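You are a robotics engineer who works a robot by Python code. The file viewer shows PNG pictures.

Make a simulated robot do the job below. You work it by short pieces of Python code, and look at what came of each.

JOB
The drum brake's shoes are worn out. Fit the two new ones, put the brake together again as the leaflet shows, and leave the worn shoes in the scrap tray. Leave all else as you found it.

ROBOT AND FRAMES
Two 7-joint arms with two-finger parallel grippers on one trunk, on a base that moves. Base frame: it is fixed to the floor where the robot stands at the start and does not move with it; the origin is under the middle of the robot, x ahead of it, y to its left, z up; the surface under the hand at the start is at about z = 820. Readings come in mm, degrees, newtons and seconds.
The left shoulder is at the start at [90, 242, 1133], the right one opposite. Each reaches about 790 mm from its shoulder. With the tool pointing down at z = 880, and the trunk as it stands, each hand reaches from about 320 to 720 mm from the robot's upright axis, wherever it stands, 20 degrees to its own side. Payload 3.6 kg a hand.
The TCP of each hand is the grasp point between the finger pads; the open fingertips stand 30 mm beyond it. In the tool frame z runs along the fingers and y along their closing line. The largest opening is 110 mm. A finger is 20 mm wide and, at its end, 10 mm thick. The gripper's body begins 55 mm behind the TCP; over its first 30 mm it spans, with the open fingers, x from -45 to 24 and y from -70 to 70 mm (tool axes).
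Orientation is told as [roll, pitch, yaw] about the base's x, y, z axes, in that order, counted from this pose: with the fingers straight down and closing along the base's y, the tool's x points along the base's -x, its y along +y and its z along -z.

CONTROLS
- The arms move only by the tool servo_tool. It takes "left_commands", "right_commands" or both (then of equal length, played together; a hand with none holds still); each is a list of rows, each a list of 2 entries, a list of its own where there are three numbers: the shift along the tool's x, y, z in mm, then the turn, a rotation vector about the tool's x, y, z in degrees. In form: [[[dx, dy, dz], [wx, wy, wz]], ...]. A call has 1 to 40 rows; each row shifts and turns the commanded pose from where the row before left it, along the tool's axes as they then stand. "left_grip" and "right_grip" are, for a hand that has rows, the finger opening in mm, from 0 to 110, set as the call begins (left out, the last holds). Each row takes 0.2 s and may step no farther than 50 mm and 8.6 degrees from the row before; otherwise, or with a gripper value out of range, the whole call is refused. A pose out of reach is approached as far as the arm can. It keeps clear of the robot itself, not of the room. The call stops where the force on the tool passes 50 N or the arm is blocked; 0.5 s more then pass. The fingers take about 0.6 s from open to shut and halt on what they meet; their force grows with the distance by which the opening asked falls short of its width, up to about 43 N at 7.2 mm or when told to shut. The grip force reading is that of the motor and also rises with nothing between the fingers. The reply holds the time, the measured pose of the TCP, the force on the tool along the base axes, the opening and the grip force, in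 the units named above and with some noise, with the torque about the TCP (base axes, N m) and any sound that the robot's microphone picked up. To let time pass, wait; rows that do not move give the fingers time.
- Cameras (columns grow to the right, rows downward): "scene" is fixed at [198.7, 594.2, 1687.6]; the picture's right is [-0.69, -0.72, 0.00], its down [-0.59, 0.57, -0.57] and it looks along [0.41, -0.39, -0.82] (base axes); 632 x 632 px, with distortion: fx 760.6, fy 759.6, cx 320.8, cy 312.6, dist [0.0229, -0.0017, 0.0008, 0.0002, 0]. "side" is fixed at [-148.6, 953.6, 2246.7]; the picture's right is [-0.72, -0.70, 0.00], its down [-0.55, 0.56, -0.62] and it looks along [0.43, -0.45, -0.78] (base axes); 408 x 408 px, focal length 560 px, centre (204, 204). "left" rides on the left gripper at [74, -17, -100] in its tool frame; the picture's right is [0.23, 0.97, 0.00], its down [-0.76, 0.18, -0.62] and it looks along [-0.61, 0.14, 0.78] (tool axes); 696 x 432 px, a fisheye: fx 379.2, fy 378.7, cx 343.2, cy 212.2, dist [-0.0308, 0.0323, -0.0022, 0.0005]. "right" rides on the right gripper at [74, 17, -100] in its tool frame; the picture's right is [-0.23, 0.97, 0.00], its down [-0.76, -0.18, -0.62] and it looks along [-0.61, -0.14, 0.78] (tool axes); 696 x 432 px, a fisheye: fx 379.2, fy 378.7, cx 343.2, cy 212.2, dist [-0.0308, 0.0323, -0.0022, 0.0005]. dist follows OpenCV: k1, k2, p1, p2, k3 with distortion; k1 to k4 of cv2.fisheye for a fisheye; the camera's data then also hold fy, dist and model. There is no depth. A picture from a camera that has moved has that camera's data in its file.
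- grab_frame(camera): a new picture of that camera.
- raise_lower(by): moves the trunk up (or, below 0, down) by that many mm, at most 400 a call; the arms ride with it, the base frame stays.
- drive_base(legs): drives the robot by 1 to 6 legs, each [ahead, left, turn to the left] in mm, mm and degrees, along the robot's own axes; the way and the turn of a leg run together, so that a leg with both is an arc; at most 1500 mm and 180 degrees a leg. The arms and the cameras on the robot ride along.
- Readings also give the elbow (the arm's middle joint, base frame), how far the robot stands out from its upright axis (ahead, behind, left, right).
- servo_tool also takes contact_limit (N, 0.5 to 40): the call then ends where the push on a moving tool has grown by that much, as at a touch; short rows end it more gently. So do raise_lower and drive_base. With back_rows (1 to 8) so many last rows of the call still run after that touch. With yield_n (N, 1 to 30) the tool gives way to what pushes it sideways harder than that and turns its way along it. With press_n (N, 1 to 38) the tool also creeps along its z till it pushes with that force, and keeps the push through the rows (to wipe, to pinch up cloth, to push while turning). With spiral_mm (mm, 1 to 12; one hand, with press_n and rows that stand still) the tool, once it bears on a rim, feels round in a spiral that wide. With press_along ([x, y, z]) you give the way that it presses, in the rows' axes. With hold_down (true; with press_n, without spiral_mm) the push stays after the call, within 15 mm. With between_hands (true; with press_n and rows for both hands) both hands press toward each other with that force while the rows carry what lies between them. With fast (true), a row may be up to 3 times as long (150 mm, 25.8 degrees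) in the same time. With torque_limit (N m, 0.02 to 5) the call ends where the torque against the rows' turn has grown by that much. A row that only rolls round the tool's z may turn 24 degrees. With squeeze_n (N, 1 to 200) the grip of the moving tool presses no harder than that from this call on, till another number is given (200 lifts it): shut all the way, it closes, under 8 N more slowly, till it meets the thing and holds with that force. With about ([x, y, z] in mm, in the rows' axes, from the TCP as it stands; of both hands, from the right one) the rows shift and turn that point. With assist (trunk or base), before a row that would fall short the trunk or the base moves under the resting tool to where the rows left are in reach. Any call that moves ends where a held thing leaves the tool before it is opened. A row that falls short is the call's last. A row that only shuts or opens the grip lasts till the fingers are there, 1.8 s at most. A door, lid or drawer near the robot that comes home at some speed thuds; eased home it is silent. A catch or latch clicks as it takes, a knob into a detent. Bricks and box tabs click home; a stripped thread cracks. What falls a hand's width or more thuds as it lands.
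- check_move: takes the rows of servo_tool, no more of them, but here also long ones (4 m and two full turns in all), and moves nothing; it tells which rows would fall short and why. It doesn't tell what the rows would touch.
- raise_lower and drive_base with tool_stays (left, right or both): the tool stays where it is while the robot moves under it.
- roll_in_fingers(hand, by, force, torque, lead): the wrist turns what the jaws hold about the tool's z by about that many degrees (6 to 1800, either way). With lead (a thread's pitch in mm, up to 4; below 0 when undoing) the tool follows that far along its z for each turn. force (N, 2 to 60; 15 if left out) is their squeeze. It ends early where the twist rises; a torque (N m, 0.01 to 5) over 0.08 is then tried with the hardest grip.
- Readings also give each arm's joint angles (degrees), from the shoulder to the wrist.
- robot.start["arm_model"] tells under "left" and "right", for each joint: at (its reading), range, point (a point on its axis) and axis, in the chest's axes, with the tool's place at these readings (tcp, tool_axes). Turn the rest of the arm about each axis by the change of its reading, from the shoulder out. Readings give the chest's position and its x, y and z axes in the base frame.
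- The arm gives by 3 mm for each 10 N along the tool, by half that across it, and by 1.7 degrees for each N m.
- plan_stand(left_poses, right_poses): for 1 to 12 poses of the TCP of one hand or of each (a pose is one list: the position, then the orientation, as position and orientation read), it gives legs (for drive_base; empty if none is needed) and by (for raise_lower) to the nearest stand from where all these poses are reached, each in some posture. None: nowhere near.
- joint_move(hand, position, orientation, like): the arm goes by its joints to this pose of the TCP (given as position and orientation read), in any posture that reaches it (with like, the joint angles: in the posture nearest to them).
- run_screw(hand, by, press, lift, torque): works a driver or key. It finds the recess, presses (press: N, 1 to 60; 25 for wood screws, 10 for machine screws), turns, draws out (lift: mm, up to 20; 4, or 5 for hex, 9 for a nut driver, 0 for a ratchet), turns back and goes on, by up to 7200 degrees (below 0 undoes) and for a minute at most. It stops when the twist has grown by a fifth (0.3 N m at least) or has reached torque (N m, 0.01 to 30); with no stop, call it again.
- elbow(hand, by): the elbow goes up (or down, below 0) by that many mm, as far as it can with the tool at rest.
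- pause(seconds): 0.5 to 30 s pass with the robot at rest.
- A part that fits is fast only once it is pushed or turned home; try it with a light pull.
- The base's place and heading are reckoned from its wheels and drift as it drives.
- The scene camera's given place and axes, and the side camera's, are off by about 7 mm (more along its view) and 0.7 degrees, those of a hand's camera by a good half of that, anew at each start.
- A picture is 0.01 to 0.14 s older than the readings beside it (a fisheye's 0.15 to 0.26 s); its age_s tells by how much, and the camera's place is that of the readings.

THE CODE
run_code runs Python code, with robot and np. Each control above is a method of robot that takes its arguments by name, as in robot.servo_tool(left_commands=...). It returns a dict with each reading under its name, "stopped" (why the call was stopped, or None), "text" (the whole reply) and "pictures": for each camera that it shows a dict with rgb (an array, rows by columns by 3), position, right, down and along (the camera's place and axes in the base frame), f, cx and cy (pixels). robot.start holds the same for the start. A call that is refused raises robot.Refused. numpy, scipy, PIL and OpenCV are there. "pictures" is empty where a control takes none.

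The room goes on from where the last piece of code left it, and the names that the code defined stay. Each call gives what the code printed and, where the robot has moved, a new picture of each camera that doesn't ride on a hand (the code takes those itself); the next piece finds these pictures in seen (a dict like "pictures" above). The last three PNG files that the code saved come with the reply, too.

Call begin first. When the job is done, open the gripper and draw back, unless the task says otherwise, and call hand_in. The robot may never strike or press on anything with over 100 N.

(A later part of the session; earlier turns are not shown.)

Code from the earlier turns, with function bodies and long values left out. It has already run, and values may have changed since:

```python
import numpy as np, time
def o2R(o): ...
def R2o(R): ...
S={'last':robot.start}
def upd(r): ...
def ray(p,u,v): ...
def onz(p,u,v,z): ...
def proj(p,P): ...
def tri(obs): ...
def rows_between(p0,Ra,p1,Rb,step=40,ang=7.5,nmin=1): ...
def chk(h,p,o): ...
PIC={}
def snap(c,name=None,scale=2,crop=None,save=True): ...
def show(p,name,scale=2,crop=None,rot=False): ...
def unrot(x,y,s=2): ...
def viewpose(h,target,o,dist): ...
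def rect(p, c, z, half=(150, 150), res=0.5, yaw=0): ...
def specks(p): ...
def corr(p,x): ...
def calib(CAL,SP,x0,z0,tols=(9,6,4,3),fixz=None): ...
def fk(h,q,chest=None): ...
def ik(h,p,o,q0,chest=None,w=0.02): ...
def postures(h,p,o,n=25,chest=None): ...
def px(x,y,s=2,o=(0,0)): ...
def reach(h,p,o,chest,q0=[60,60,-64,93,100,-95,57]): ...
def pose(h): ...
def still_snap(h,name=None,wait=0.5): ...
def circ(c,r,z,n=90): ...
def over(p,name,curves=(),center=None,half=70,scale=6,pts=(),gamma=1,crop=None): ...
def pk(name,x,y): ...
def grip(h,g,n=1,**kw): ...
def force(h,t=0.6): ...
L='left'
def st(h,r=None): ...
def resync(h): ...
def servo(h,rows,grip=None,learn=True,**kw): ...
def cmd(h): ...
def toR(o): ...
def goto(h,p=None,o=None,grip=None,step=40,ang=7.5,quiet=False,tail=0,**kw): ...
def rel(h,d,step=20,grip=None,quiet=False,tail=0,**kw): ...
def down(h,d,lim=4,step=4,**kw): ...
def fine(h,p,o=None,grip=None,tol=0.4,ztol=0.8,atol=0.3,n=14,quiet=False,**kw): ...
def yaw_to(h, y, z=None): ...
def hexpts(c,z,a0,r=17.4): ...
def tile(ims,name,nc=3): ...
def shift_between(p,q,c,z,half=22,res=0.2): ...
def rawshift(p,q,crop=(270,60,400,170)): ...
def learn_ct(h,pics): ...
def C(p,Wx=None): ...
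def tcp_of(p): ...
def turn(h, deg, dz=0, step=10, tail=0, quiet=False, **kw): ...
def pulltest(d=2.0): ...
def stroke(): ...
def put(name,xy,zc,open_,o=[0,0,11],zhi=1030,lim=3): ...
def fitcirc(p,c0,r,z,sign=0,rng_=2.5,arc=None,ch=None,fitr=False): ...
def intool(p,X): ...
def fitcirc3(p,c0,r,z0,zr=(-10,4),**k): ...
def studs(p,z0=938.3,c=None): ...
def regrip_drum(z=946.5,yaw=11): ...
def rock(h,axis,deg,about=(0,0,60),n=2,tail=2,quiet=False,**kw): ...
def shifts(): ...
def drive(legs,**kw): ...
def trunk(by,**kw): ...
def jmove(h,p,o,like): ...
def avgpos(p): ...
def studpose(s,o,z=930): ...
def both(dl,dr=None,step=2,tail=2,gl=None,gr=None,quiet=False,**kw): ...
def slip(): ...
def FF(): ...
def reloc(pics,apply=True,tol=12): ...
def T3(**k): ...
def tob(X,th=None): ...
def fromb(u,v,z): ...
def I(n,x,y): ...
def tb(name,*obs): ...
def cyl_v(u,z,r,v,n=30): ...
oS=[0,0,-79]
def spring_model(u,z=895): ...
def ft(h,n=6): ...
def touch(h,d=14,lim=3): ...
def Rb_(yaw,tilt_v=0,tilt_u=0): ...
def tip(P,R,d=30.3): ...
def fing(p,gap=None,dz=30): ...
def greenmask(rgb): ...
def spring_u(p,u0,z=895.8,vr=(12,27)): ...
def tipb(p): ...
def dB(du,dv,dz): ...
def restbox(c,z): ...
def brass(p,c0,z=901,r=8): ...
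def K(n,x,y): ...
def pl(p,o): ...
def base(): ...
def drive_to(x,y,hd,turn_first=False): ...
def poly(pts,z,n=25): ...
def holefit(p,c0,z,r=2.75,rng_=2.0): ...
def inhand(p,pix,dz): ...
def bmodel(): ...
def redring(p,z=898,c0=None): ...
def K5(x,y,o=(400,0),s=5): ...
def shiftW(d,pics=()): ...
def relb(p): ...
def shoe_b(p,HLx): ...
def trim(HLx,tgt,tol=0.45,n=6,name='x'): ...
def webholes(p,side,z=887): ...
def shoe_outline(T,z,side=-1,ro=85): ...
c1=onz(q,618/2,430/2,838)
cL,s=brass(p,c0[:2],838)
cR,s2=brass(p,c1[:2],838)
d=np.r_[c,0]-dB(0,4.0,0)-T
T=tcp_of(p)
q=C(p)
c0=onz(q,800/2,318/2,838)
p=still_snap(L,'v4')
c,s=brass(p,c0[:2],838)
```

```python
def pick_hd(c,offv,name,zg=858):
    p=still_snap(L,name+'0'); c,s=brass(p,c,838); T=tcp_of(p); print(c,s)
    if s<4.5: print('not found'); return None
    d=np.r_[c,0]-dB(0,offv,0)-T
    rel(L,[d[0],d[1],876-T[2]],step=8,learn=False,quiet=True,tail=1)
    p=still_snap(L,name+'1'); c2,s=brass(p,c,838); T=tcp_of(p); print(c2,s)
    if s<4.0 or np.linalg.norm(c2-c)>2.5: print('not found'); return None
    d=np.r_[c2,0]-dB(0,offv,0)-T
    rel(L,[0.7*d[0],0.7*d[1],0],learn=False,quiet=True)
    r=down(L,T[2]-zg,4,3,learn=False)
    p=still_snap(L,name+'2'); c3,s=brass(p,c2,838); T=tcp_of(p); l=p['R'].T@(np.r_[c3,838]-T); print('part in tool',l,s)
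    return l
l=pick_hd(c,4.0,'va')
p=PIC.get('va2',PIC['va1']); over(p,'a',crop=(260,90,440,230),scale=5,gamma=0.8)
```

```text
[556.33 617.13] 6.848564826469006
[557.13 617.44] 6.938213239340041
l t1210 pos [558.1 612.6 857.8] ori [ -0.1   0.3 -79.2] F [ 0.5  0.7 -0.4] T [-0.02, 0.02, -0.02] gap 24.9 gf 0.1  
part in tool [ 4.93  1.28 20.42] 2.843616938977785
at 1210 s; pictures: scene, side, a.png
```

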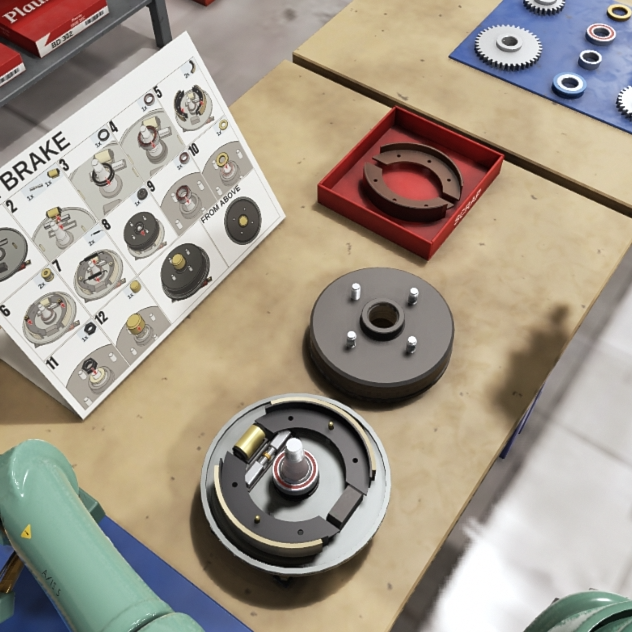

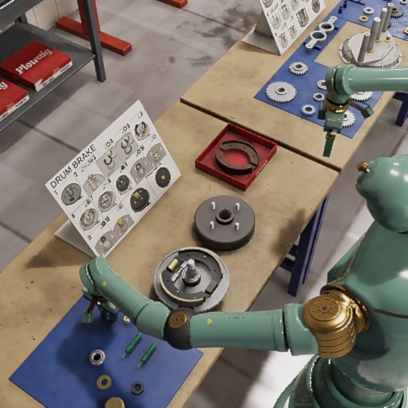

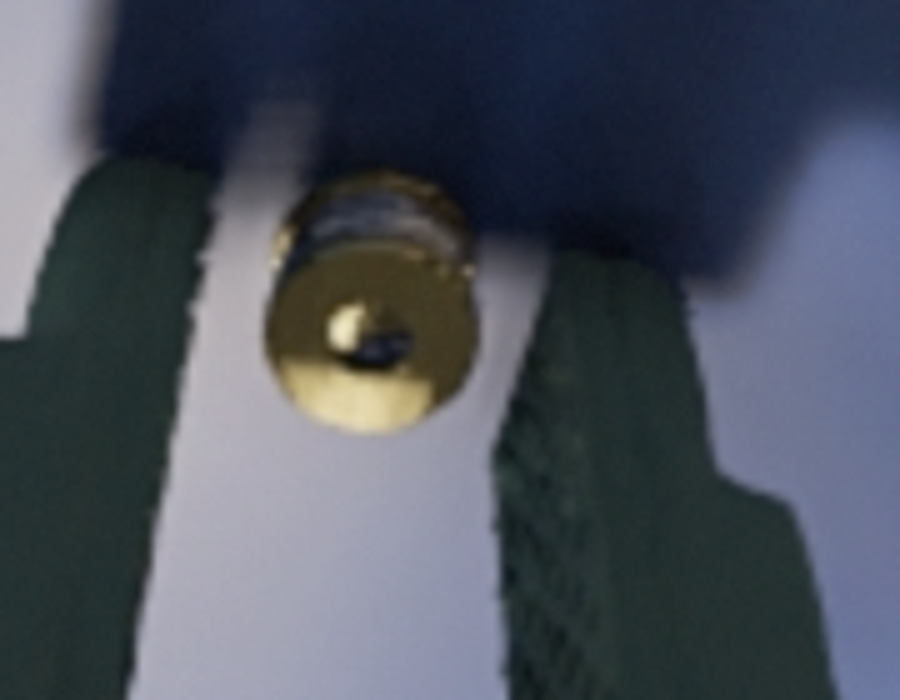

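```python
grip(L,19,n=2); grip(L,0,n=5)
p=still_snap(L,'va3'); zg=tcp_of(p)[2]; print(zg)
rel(L,[0,0,30],step=8,quiet=True); p0=cmd(L)[0]
goto(L,[p0[0],p0[1],1005],quiet=True); goto(L,fromb(0,64.3,1005),oS,step=25,quiet=True)
goto(L,fromb(0,64.3,945),step=15,tail=1)
p=still_snap(L,'va4')
ims=[over(PIC[n],None,crop=(270,80,410,220),scale=5,gamma=0.7,pts=[fromb(0,68.2,897.5)]) for n in ('h3','va4')]
tile(ims,'a',2); show(p,'b')
```

```text
l t1211 pos [558.5 612.7 858.3] ori [ -0.2   0.3 -79.2] Fm [ 0.2 -0.   0.2] T [0.01, -0.02, -0.03] gap 19.3 gf 0.1  
l t1212 pos [559.5 612.6 858.2] ori [ -0.2   0.3 -79.2] Fm [0.1 0.3 0.4] T [-0.01, 0.0, -0.01] gap 14.7 gf 43.5  
858.7275892084878
l t1218 pos [447.2 448.4 942.3] ori [ -0.1   0.4 -79.2] F [ 0.4 -1.   0.6] T [-0.03, 0.02, -0.03] gap 14.7 gf 42.8
at 1219 s; pictures: scene, side, a.png, b.png
```

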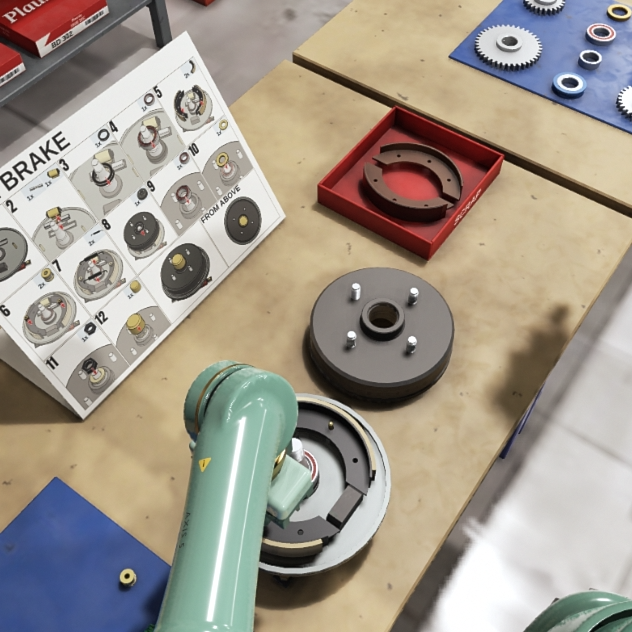

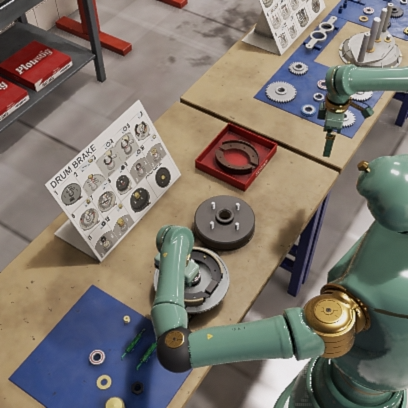

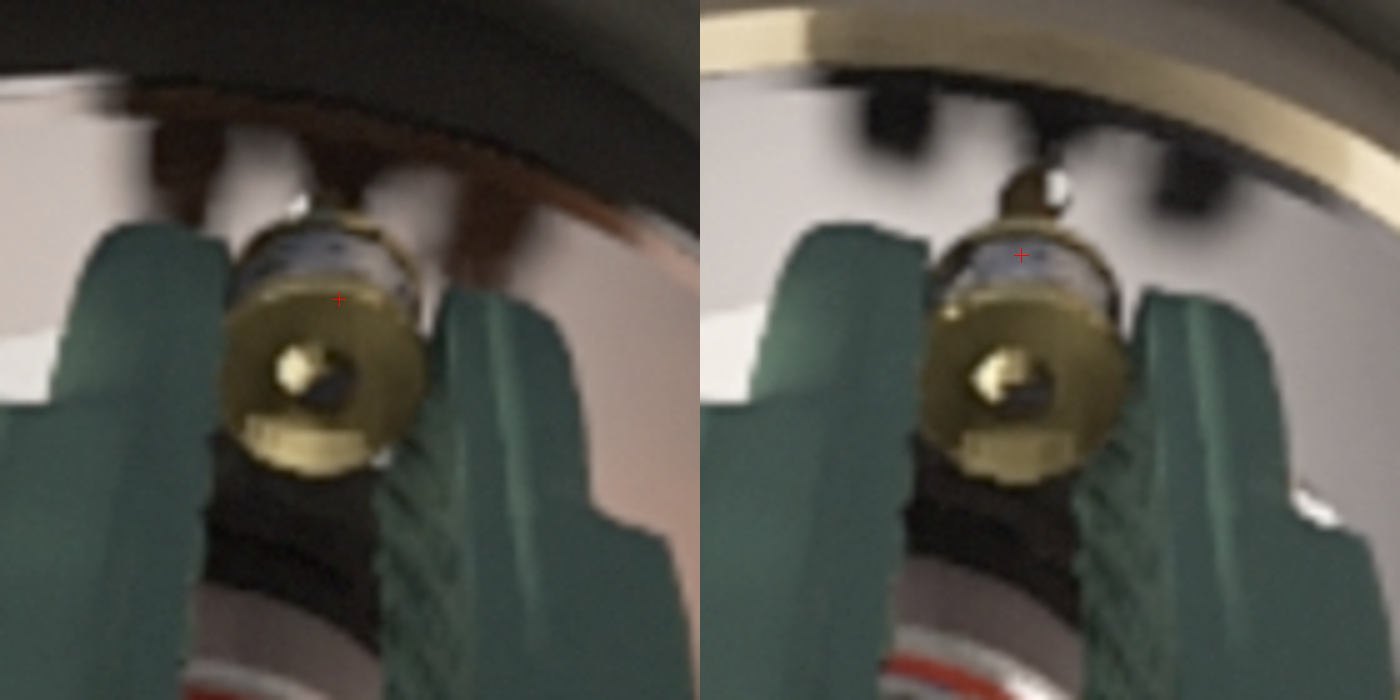

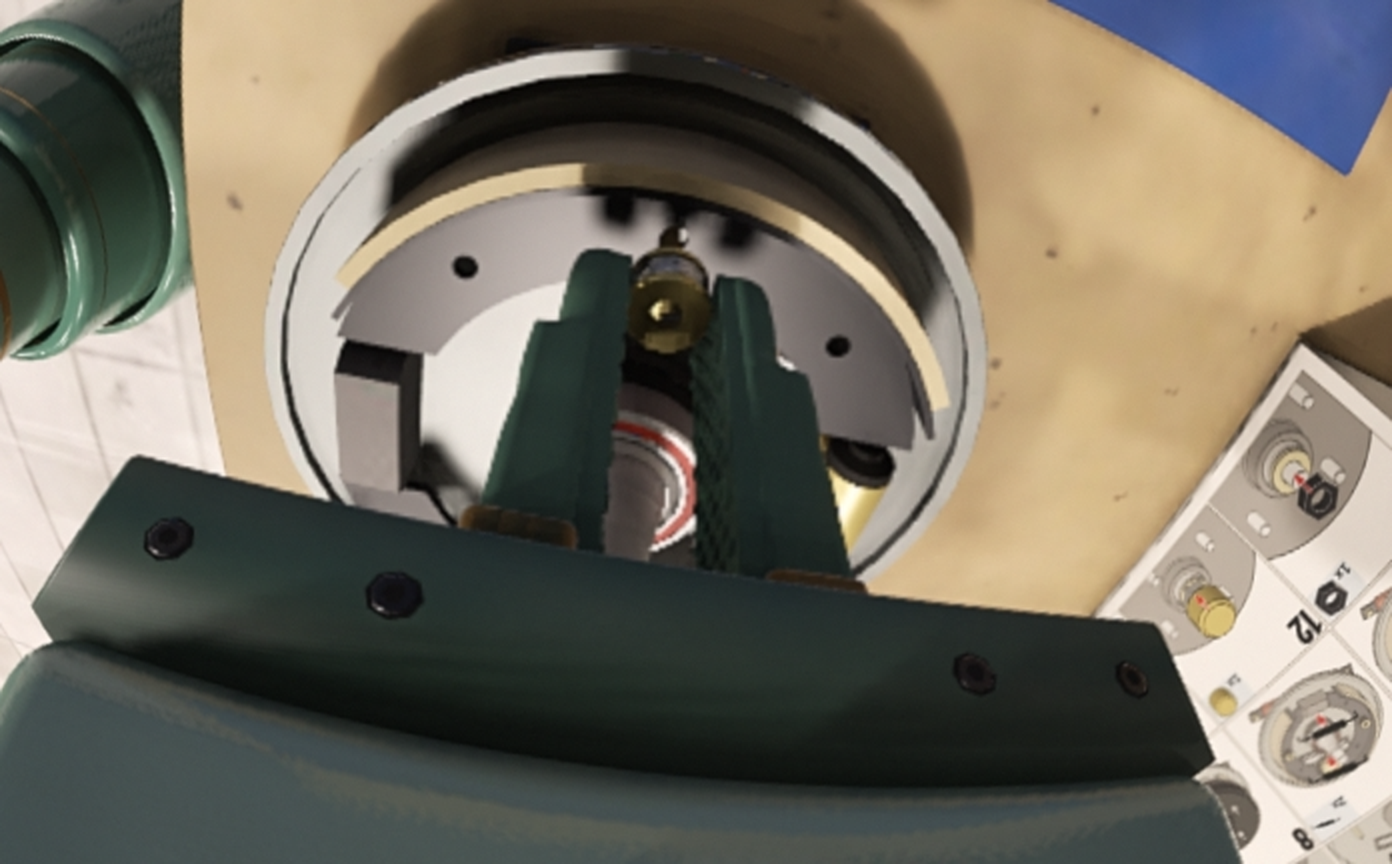

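```python
def holes_raw(p,side,z=887,rng_=3):
    out=[]
    for s in (1,-1):
        c,sc=fitcirc(p,fromb(s*45.7-0.5,side*51,0)[:2],3.0,z,sign=1,rng_=rng_); out.append([*tob([*c,z])[:2],sc])
    return np.array(out)
def hd_err(p,side,pix,dz,off):
    h=holes_raw(p,side); pin=h[:,:2].mean(0)+off
    hd=tob(onz(C(p),*pix,tcp_of(p)[2]-dz))
    print('holes',h.round(2).tolist(),'pin',pin,'hd',hd,'err',pin-hd[:2]); return pin-hd[:2]
hd_err(PIC['h2'],1,(334.4,155.7),21.6,[0,17.4])
pixL=(334.7,156.4); offL=np.array([-0.4,17.4])
e=hd_err(p,1,pixL,20.7,offL)
rel(L,dB(*(0.8*e),-6),step=3,learn=False,quiet=True,tail=1)
for i in range(3):
    p=still_snap(L,'va5'); e=hd_err(p,1,pixL,20.7,offL)
    if np.linalg.norm(e)<0.6: break
    rel(L,dB(*(0.7*e),0),learn=False,quiet=True,tail=1)
r=down(L,12,3,1.5,learn=False); force(L)
p=still_snap(L,'va6'); hd_err(p,1,pixL,20.7,offL); over(p,'a',crop=(230,80,450,220),scale=5,gamma=0.7)
```

```text
holes [[44.51, 50.09, 6.59], [-47.28, 51.33, 8.35]] pin [-1.39 68.11] hd [  0.05  68.33 901.04] err [-1.44 -0.21]
holes [[46.29, 51.37, 6.37], [-45.03, 52.04, 8.27]] pin [ 0.23 69.1 ] hd [  0.26  69.8  922.28] err [-0.03 -0.7 ]
holes [[45.27, 51.63, 6.2], [-45.67, 52.27, 8.1]] pin [-0.6  69.35] hd [  0.14  69.2  916.38] err [-0.74  0.15]
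holes [[45.48, 50.59, 6.12], [-45.81, 51.39, 7.97]] pin [-0.56 68.39] hd [ -0.01  69.37 916.38] err [-0.56 -0.99]
holes [[45.63, 50.8, 5.96], [-45.87, 51.62, 7.87]] pin [-0.52 68.61] hd [ -0.86  68.08 916.48] err [0.34 0.53]
l t1225 pos [447.7 446.7 925.1] ori [ -0.    0.5 -79.2] F [1.3 0.3 0.5] T [0.02, -0.04, 0.01] gap 14.7 gf 43.0  
l t1226 pos [447.7 446.6 924.9] ori [  0.    0.4 -79.2] Fm [ 0.8  0.8 -0.1] T [0.05, -0.02, 0.01] gap 14.7 gf 43.0  
holes [[46.5, 50.22, 6.26], [-45.05, 50.97, 8.39]] pin [ 0.32 68.  ] hd [ -0.03  67.99 904.49] err [0.35 0.  ]
at 1226 s; pictures: scene, side, a.png
```

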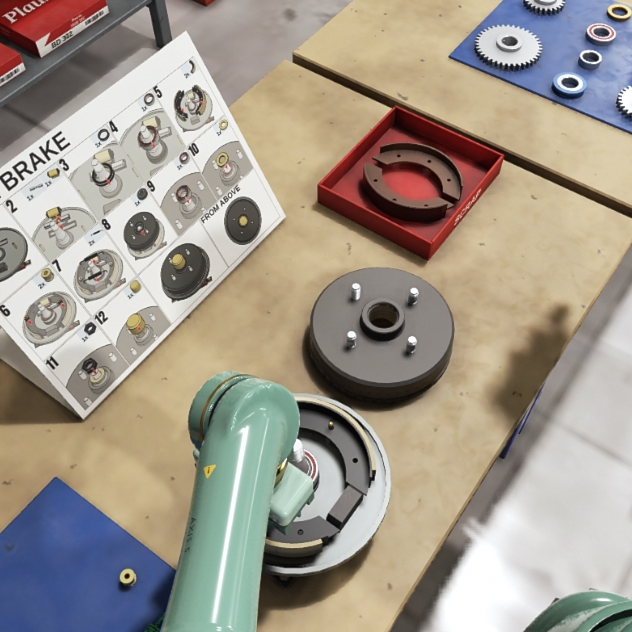

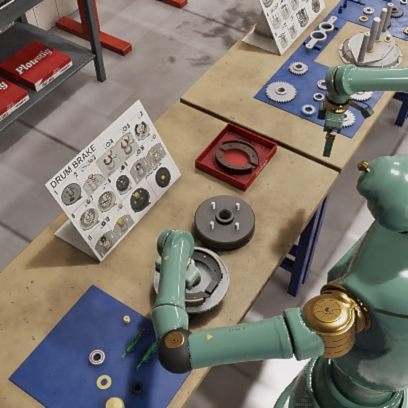

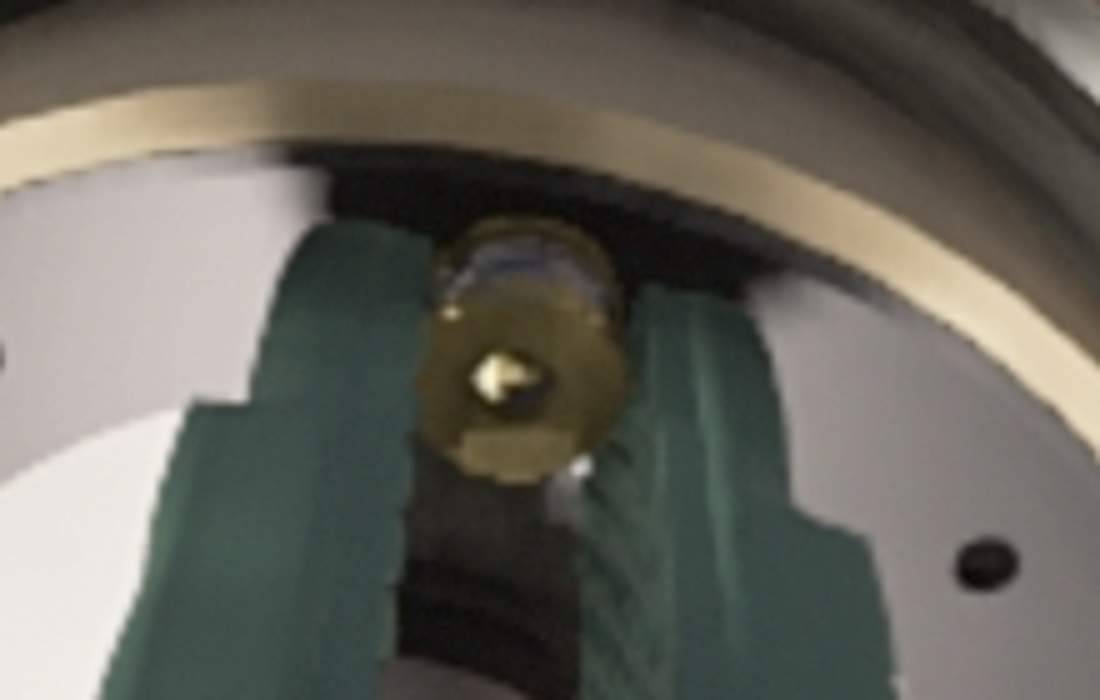

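```python
for i in range(9):
    r=rel(L,[0,0,-1.0],step=1,learn=False,tail=2)
    F=r['left_mean force'][2] if 'left_mean force' in r else r['left_ft_force'][2]
    if F>20 or r['stopped'] or 'click' in r['text']: break
print([l for l in r['text'].split('\n') if 'click' in l or 'sound' in l])
p=still_snap(L,'va7'); print(tcp_of(p)); over(p,'a',crop=(230,80,450,220),scale=5,gamma=0.7)
```

```text
l t1227 pos [448.  447.6 923.6] ori [ -0.    0.5 -79.2] Fm [0.8 1.3 1. ] T [0.03, -0.07, -0.02] gap 14.7 gf 42.8  
l t1228 pos [447.5 446.4 921. ] ori [ -0.1   0.4 -79.2] Fm [ 0.6  0.3 -0.3] T [0.03, 0.01, -0.01] gap 14.7 gf 42.9  
l t1228 pos [447.4 446.1 920.5] ori [  0.    0.4 -79.2] Fm [1.3 0.7 0.7] T [0.03, -0.01, 0.01] gap 14.7 gf 42.7  
l t1229 pos [447.2 446.3 922.3] ori [ -0.    0.5 -79.2] Fm [0.9 1.9 0.7] T [0.03, 0.01, 0.02] gap 14.7 gf 42.8  
l t1230 pos [447.2 446.3 922.3] ori [ -0.    0.5 -79.2] Fm [0.8 2.9 1.6] T [0.03, -0.05, 0.0] gap 14.7 gf 43.7  
l t1230 pos [447.5 446.8 922.7] ori [ -0.    0.5 -79.2] Fm [-0.2  2.5  7.3] T [0.07, 0.06, 0.0] gap 14.7 gf 43.1  {'heard': 'snap'}
l t1231 pos [447.4 446.8 922.7] ori [ -0.    0.5 -79.3] Fm [1.6 2.  8.3] T [0.05, 0.02, 0.01] gap 14.7 gf 43.0  
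l t1232 pos [447.4 446.8 922.7] ori [  0.3   0.2 -79.3] Fm [2.9 1.2 9.4] T [0.04, -0.01, -0.01] gap 14.7 gf 42.9  
l t1233 pos [447.4 446.8 922.7] ori [  0.1   0.4 -79.2] Fm [ 2.7  1.4 12.2] T [0.08, 0.05, -0.01] gap 14.7 gf 43.5  
[]
[447.67 447.22 922.36]
at 1233 s; pictures: scene, side, a.png
```

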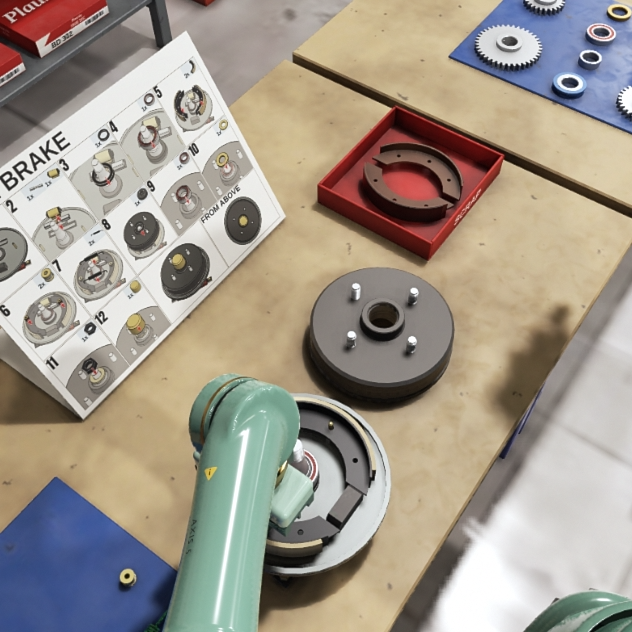

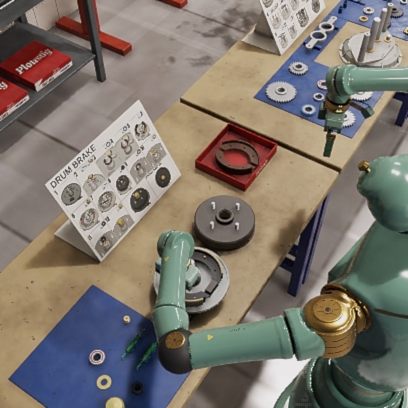

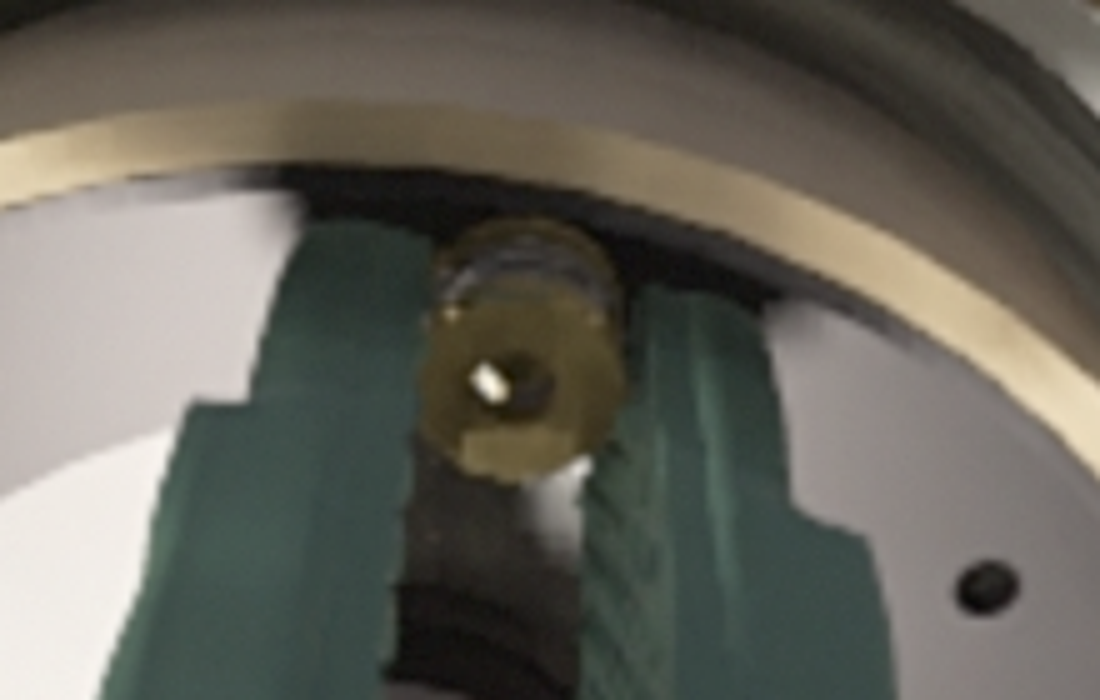

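```python
rel(L,[0,0,2.5],learn=False,tail=2)
grip(L,25,n=3); resync(L); rel(L,[0,0,25],step=5,quiet=True,contact_limit=5); p=still_snap(L,'va8')
over(p,'b',crop=(230,60,450,200),scale=5,gamma=0.7)
p0=cmd(L)[0]; goto(L,[p0[0],p0[1],1005],quiet=True)
tg=np.r_[cR,0]+dB(0,4,0); goto(L,[tg[0],tg[1],1005],oS,quiet=True); goto(L,[tg[0],tg[1],905],step=25,quiet=True,tail=1)
l=pick_hd(cR,-4.0,'vb')
p=PIC.get('vb2',PIC.get('vb1',PIC['vb0'])); over(p,'a',crop=(260,90,440,230),scale=5,gamma=0.8)
```

```text
l t1234 pos [447.4 446.8 922.7] ori [  0.    0.4 -79.2] Fm [2.1 1.7 5.6] T [0.06, 0.0, 0.03] gap 14.7 gf 43.5  
l t1235 pos [448.7 447.4 921.6] ori [ -0.2   0.4 -79.2] Fm [0.1 0.4 0.5] T [0.0, 0.01, -0.01] gap 24.8 gf 0.0  
!! resync, off by [-3.85  3.69  3.2 ]
!! resync, off by [ 4.62 -3.86 -3.7 ]
[513.81 586.63] 6.410990240269153
[514.35 586.97] 6.824345435581993
l t1245 pos [511.5 590.9 858.2] ori [  0.2  -0.2 -78.7] F [-0.2 -1.3 -0.6] T [-0.01, 0.01, -0.01] gap 24.8 gf 0.1  
part in tool [-5.46  2.1  20.64] 7.233439861080842
at 1246 s; pictures: scene, side, b.png, a.png
```

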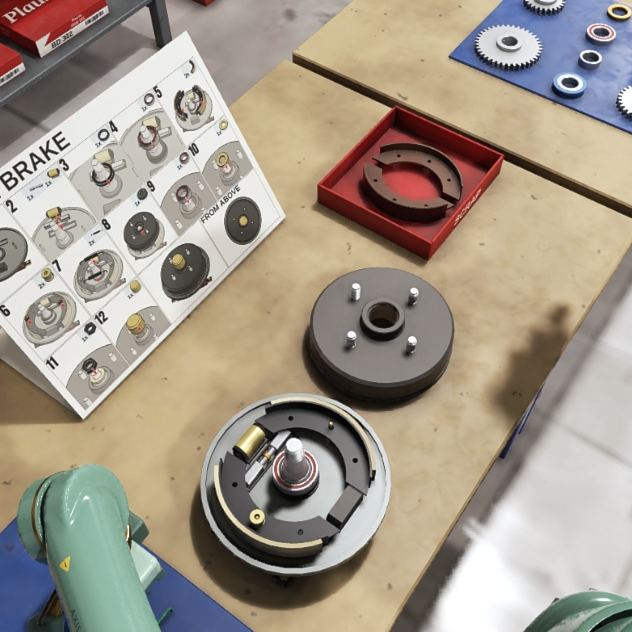

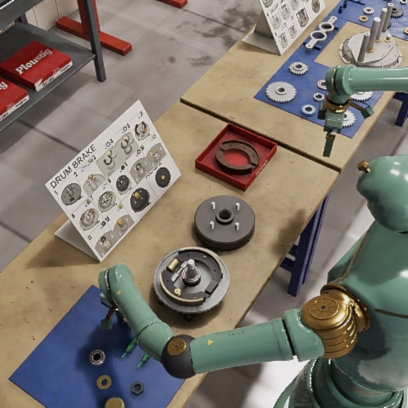

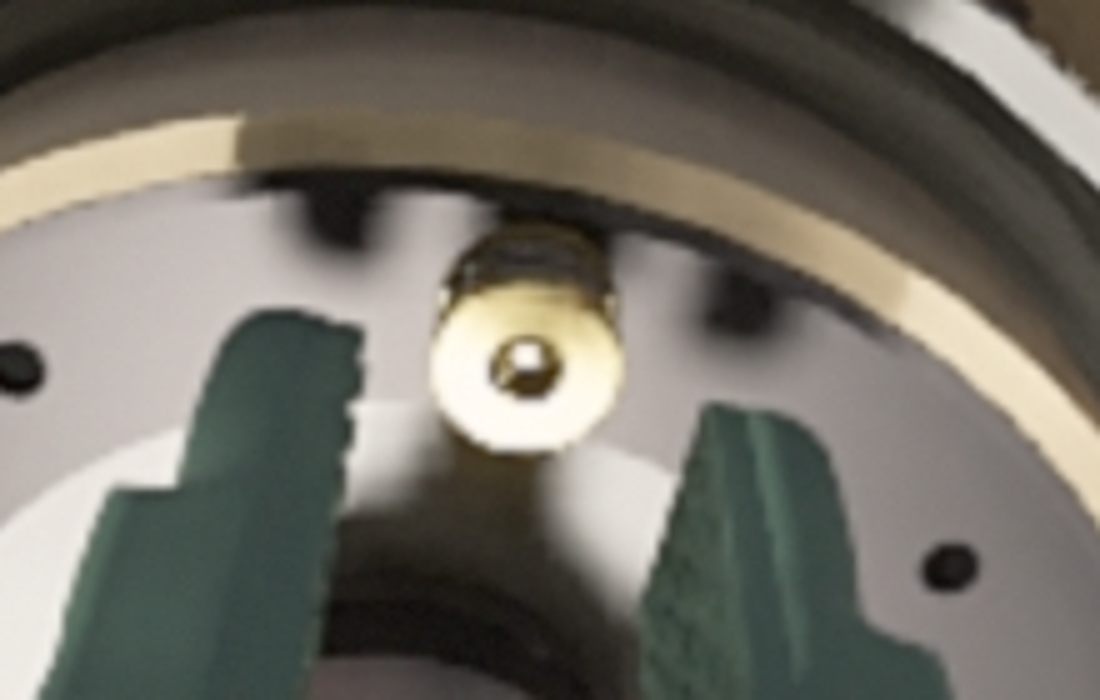

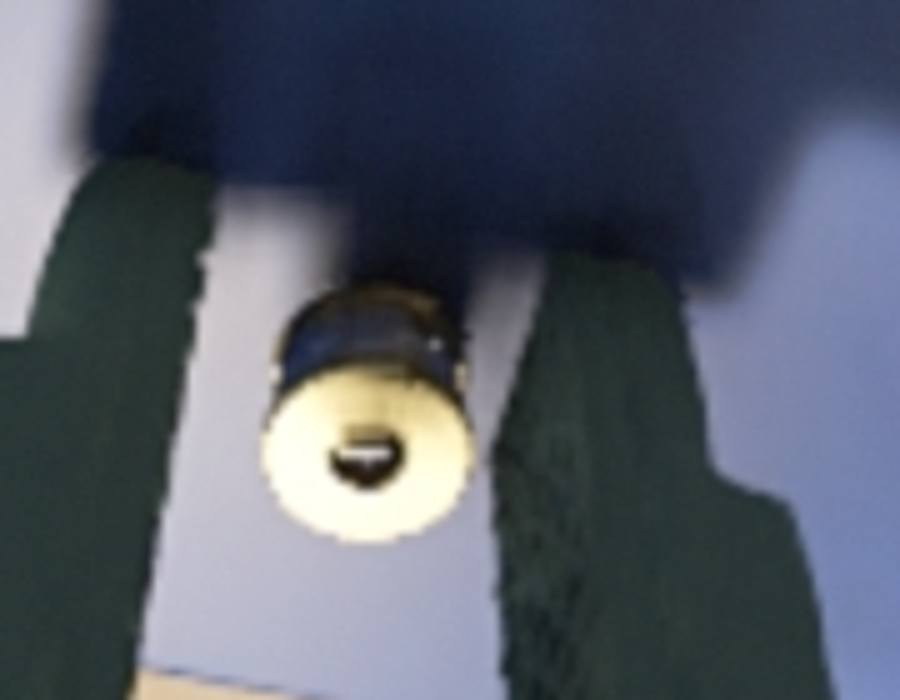

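```python
rel(L,dB(1.8,-1.3,0),learn=False,quiet=True,tail=1)
grip(L,19,n=2); grip(L,0,n=5)
p=still_snap(L,'vb3'); T=tcp_of(p); dzR=T[2]-838
c,s=brass(p,cR,838); pixR=proj(C(p),[*c,838])[0]; print(p['R'].T@(np.r_[c,838]-T),s,pixR)
rel(L,[0,0,30],step=8,quiet=True,tail=1); p0=cmd(L)[0]
goto(L,[p0[0],p0[1],1010],quiet=True,tail=2); goto(L,fromb(0,-64,1010),oS,step=25,quiet=True,tail=1)
goto(L,fromb(0,-64,946),step=15,tail=1)
p=still_snap(L,'vb4')
ims=[over(PIC[n],None,crop=(260,90,400,230),scale=5,gamma=0.7,pts=[fromb(0,-68.2,897.5)]) for n in ('h7','vb4')]
tile(ims,'a',2); show(p,'b')
offR=np.array([0,-17.4])
hd_err(p,-1,pixR,dzR,offR)
```

```text
l t1247 pos [514.3 589.9 856.9] ori [  0.1  -0.2 -78.7] Fm [ 0.  -0.3 -0.3] T [-0.03, 0.01, -0.02] gap 18.5 gf 0.1  
l t1248 pos [514.5 589.6 856.4] ori [  0.1  -0.2 -78.7] Fm [0.1 0.  0.1] T [-0.01, -0.02, 0.02] gap 14.5 gf 42.9  
[-2.95 -0.31 18.6 ] 5.8415004447927545 [328.11 177.48]
l t1256 pos [470.5 321.3 945.4] ori [  0.1  -0.2 -78.7] F [0.2 0.1 0.9] T [0.0, -0.02, 0.01] gap 14.5 gf 43.1  
holes [[44.21, -51.6, 6.27], [-47.38, -51.65, 8.35]] pin [ -1.59 -69.03] hd [ -2.33 -67.49 927.2 ] err [ 0.74 -1.54]
at 1256 s; pictures: scene, side, a.png, b.png
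```

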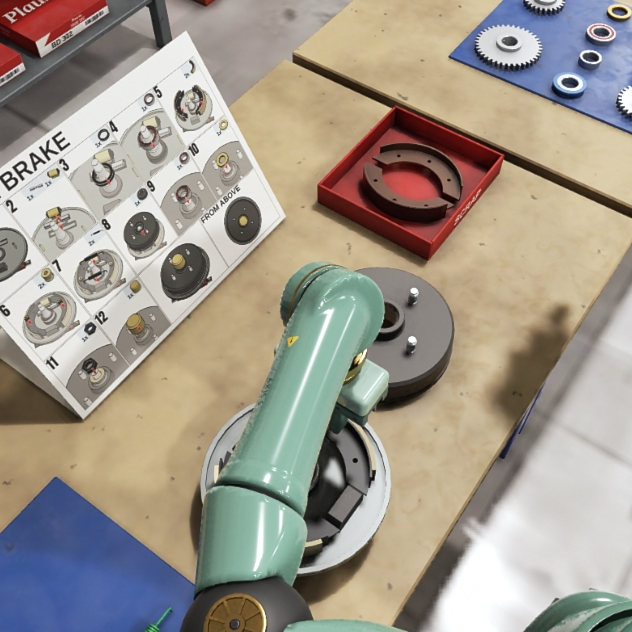

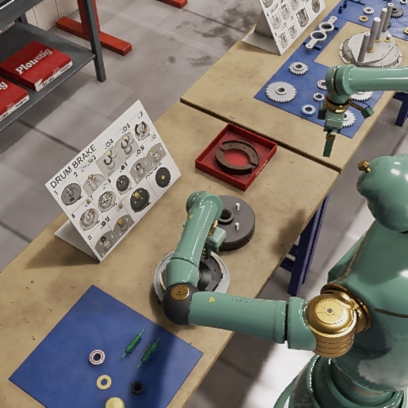

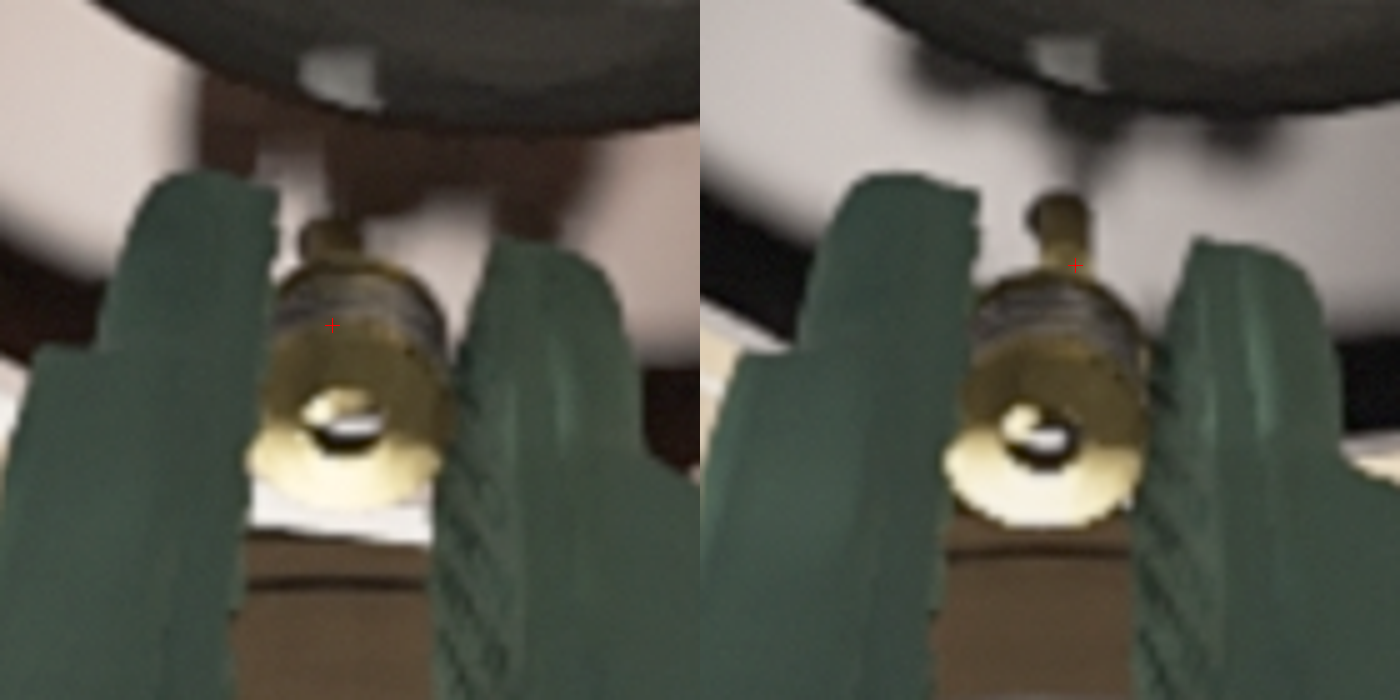

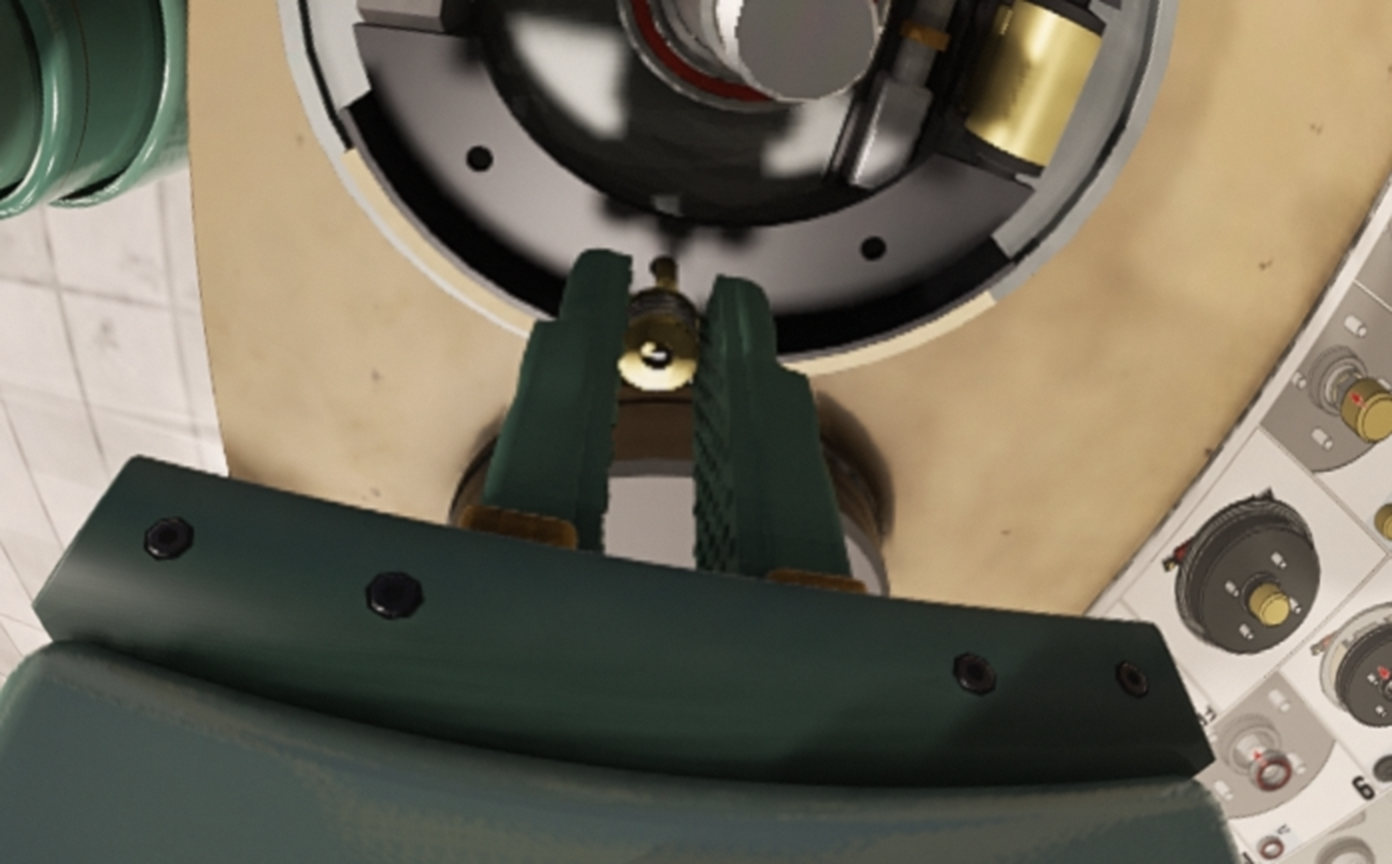

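```python
offR=np.array([0.4,-17.9])
e=hd_err(p,-1,pixR,dzR,offR)
rel(L,dB(*(0.8*e),-10),step=3,learn=False,quiet=True,tail=1)
for i in range(3):
    p=still_snap(L,'vb5'); e=hd_err(p,-1,pixR,dzR,offR)
    if np.linalg.norm(e)<0.6: break
    rel(L,dB(*(0.6*e),0),learn=False,quiet=True,tail=1)
r=down(L,12,3,1.5,learn=False); force(L)
p=still_snap(L,'vb6'); hd_err(p,-1,pixR,dzR,offR); over(p,'a',crop=(230,80,450,220),scale=5,gamma=0.7)
```

```text
holes [[44.21, -51.6, 6.27], [-47.38, -51.65, 8.35]] pin [ -1.19 -69.53] hd [ -2.33 -67.49 927.2 ] err [ 1.14 -2.04]
holes [[43.59, -50.61, 6.31], [-47.77, -50.61, 8.32]] pin [ -1.69 -68.51] hd [ -1.66 -67.32 918.05] err [-0.03 -1.18]
holes [[43.18, -49.71, 6.37], [-47.91, -49.9, 8.43]] pin [ -1.97 -67.71] hd [ -1.64 -68.22 917.2 ] err [-0.33  0.52]
holes [[44.55, -50.05, 6.47], [-46.52, -50.05, 8.73]] pin [ -0.59 -67.95] hd [ -0.43 -67.81 916.55] err [-0.15 -0.13]
l t1262 pos [472.9 319.8 927.2] ori [  0.1  -0.2 -78.7] F [-0.2 -0.1 -0.6] T [0.02, 0.02, -0.02] gap 14.5 gf 43.3 STOP: stopped in row 8 (left hand): the force on the tool changed by as much as was asked; the c 
l t1263 pos [471.8 320.9 927.1] ori [  0.1  -0.2 -78.7] Fm [-0.2  0.2  0.4] T [0.01, -0.02, -0.02] gap 14.5 gf 42.4  
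holes [[43.9, -50.3, 6.38], [-47.55, -50.25, 8.65]] pin [ -1.42 -68.17] hd [ -1.08 -67.78 909.3 ] err [-0.34 -0.39]
at 1263 s; pictures: scene, side, a.png
```

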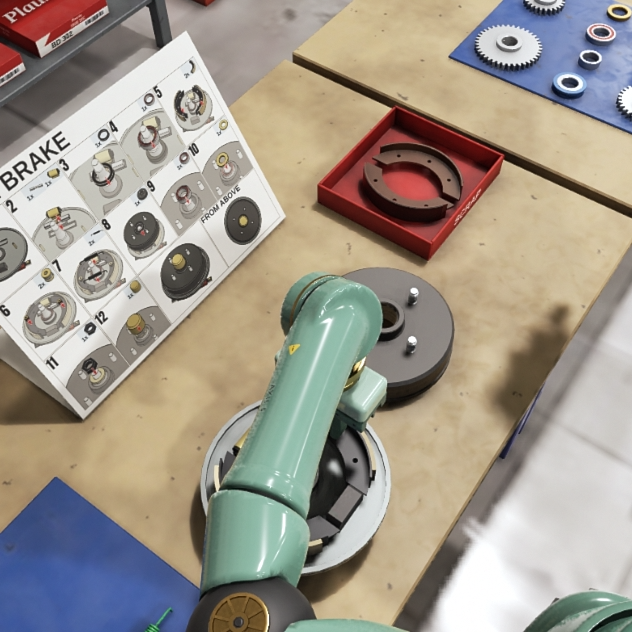

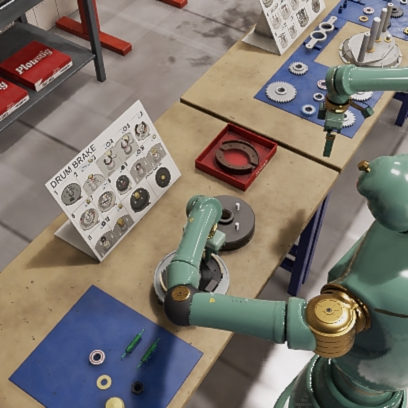

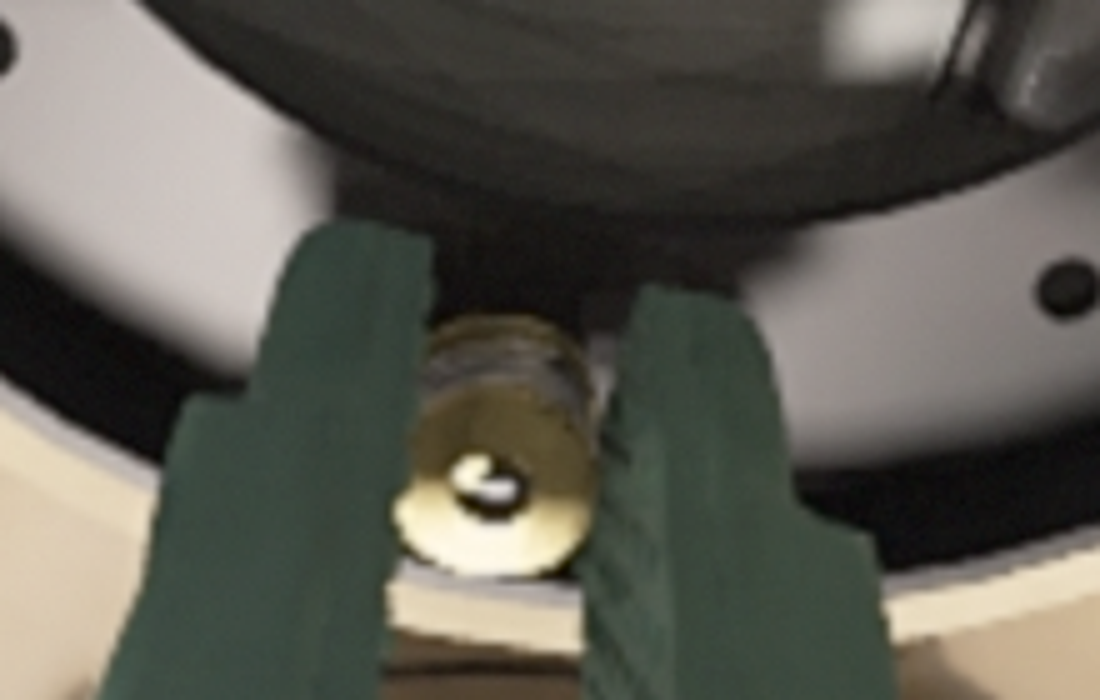

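```python
def push_home(maxd,Fmax=16,stp=1.0,extra=1):
    heard=False; k=0
    for i in range(int(maxd/stp)):
        r=rel(L,[0,0,-stp],step=stp,learn=False,tail=2)
        F=r['left_mean force'] if 'left_mean force' in r else r['left_ft_force']
        if r.get('heard'): heard=r['heard']
        if heard: k+=1
        if F[2]>Fmax or np.hypot(F[0],F[1])>12 or r['stopped'] or k>extra: break
    return heard
h_=push_home(16)
p=still_snap(L,'vb7'); print(h_,tcp_of(p)[2]-dzR); over(p,'a',crop=(230,80,450,220),scale=5,gamma=0.7)
```

```text
l t1264 pos [472.2 321.1 926.9] ori [  0.1  -0.1 -78.7] Fm [-0.7  0.4  0.6] T [-0.01, 0.02, -0.01] gap 14.5 gf 42.4  
l t1265 pos [472.6 320.5 925.8] ori [  0.1  -0.1 -78.7] Fm [-0.1  1.6  1.2] T [0.0, 0.01, 0.0] gap 14.5 gf 43.5  
l t1265 pos [472.2 320.9 925.3] ori [  0.1  -0.2 -78.8] Fm [-0.1 -0.2  0.5] T [0.0, -0.01, -0.02] gap 14.5 gf 43.3  
l t1266 pos [471.1 320.5 922.6] ori [  0.2  -0.2 -78.7] Fm [-0.2  0.2 -0.2] T [0.0, -0.02, 0.01] gap 14.5 gf 42.7  
l t1267 pos [471.5 319.8 922.6] ori [  0.1  -0.2 -78.7] Fm [ 0.   0.1 -0. ] T [0.04, 0.04, -0.02] gap 14.5 gf 42.4  
l t1267 pos [471.  319.8 922.3] ori [  0.2  -0.2 -78.7] Fm [ 0.9  0.1 -0.2] T [-0.01, -0.03, 0.02] gap 14.5 gf 42.5  
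l t1268 pos [471.3 321.2 921.3] ori [  0.2  -0.2 -78.7] Fm [1.4 0.3 0.1] T [-0.01, -0.01, 0.02] gap 14.5 gf 43.2  
l t1269 pos [472.8 320.5 919.8] ori [  0.2  -0.1 -78.7] Fm [1.4 1.3 0.5] T [0.04, -0.03, -0.01] gap 14.5 gf 42.8  
l t1270 pos [469.8 321.5 919.9] ori [  0.1  -0.2 -78.7] Fm [1.2 0.1 0.4] T [-0.05, -0.02, 0.01] gap 14.5 gf 42.8  
l t1270 pos [471.8 320.6 919.5] ori [  0.1  -0.2 -78.7] Fm [0.3 0.6 0.8] T [0.02, 0.04, -0.05] gap 14.5 gf 42.9  
l t1271 pos [472.  320.9 919.9] ori [  0.1  -0.1 -78.7] Fm [0.7 2.9 4.3] T [0.05, 0.04, -0.03] gap 14.5 gf 43.1  {'heard': 'snap'}
l t1272 pos [472.  320.9 919.9] ori [  0.2  -0.1 -78.7] Fm [-0.   3.   6.1] T [0.03, 0.05, 0.03] gap 14.5 gf 43.3  
snap 901.4502583382852
at 1272 s; pictures: scene, side, a.png
```

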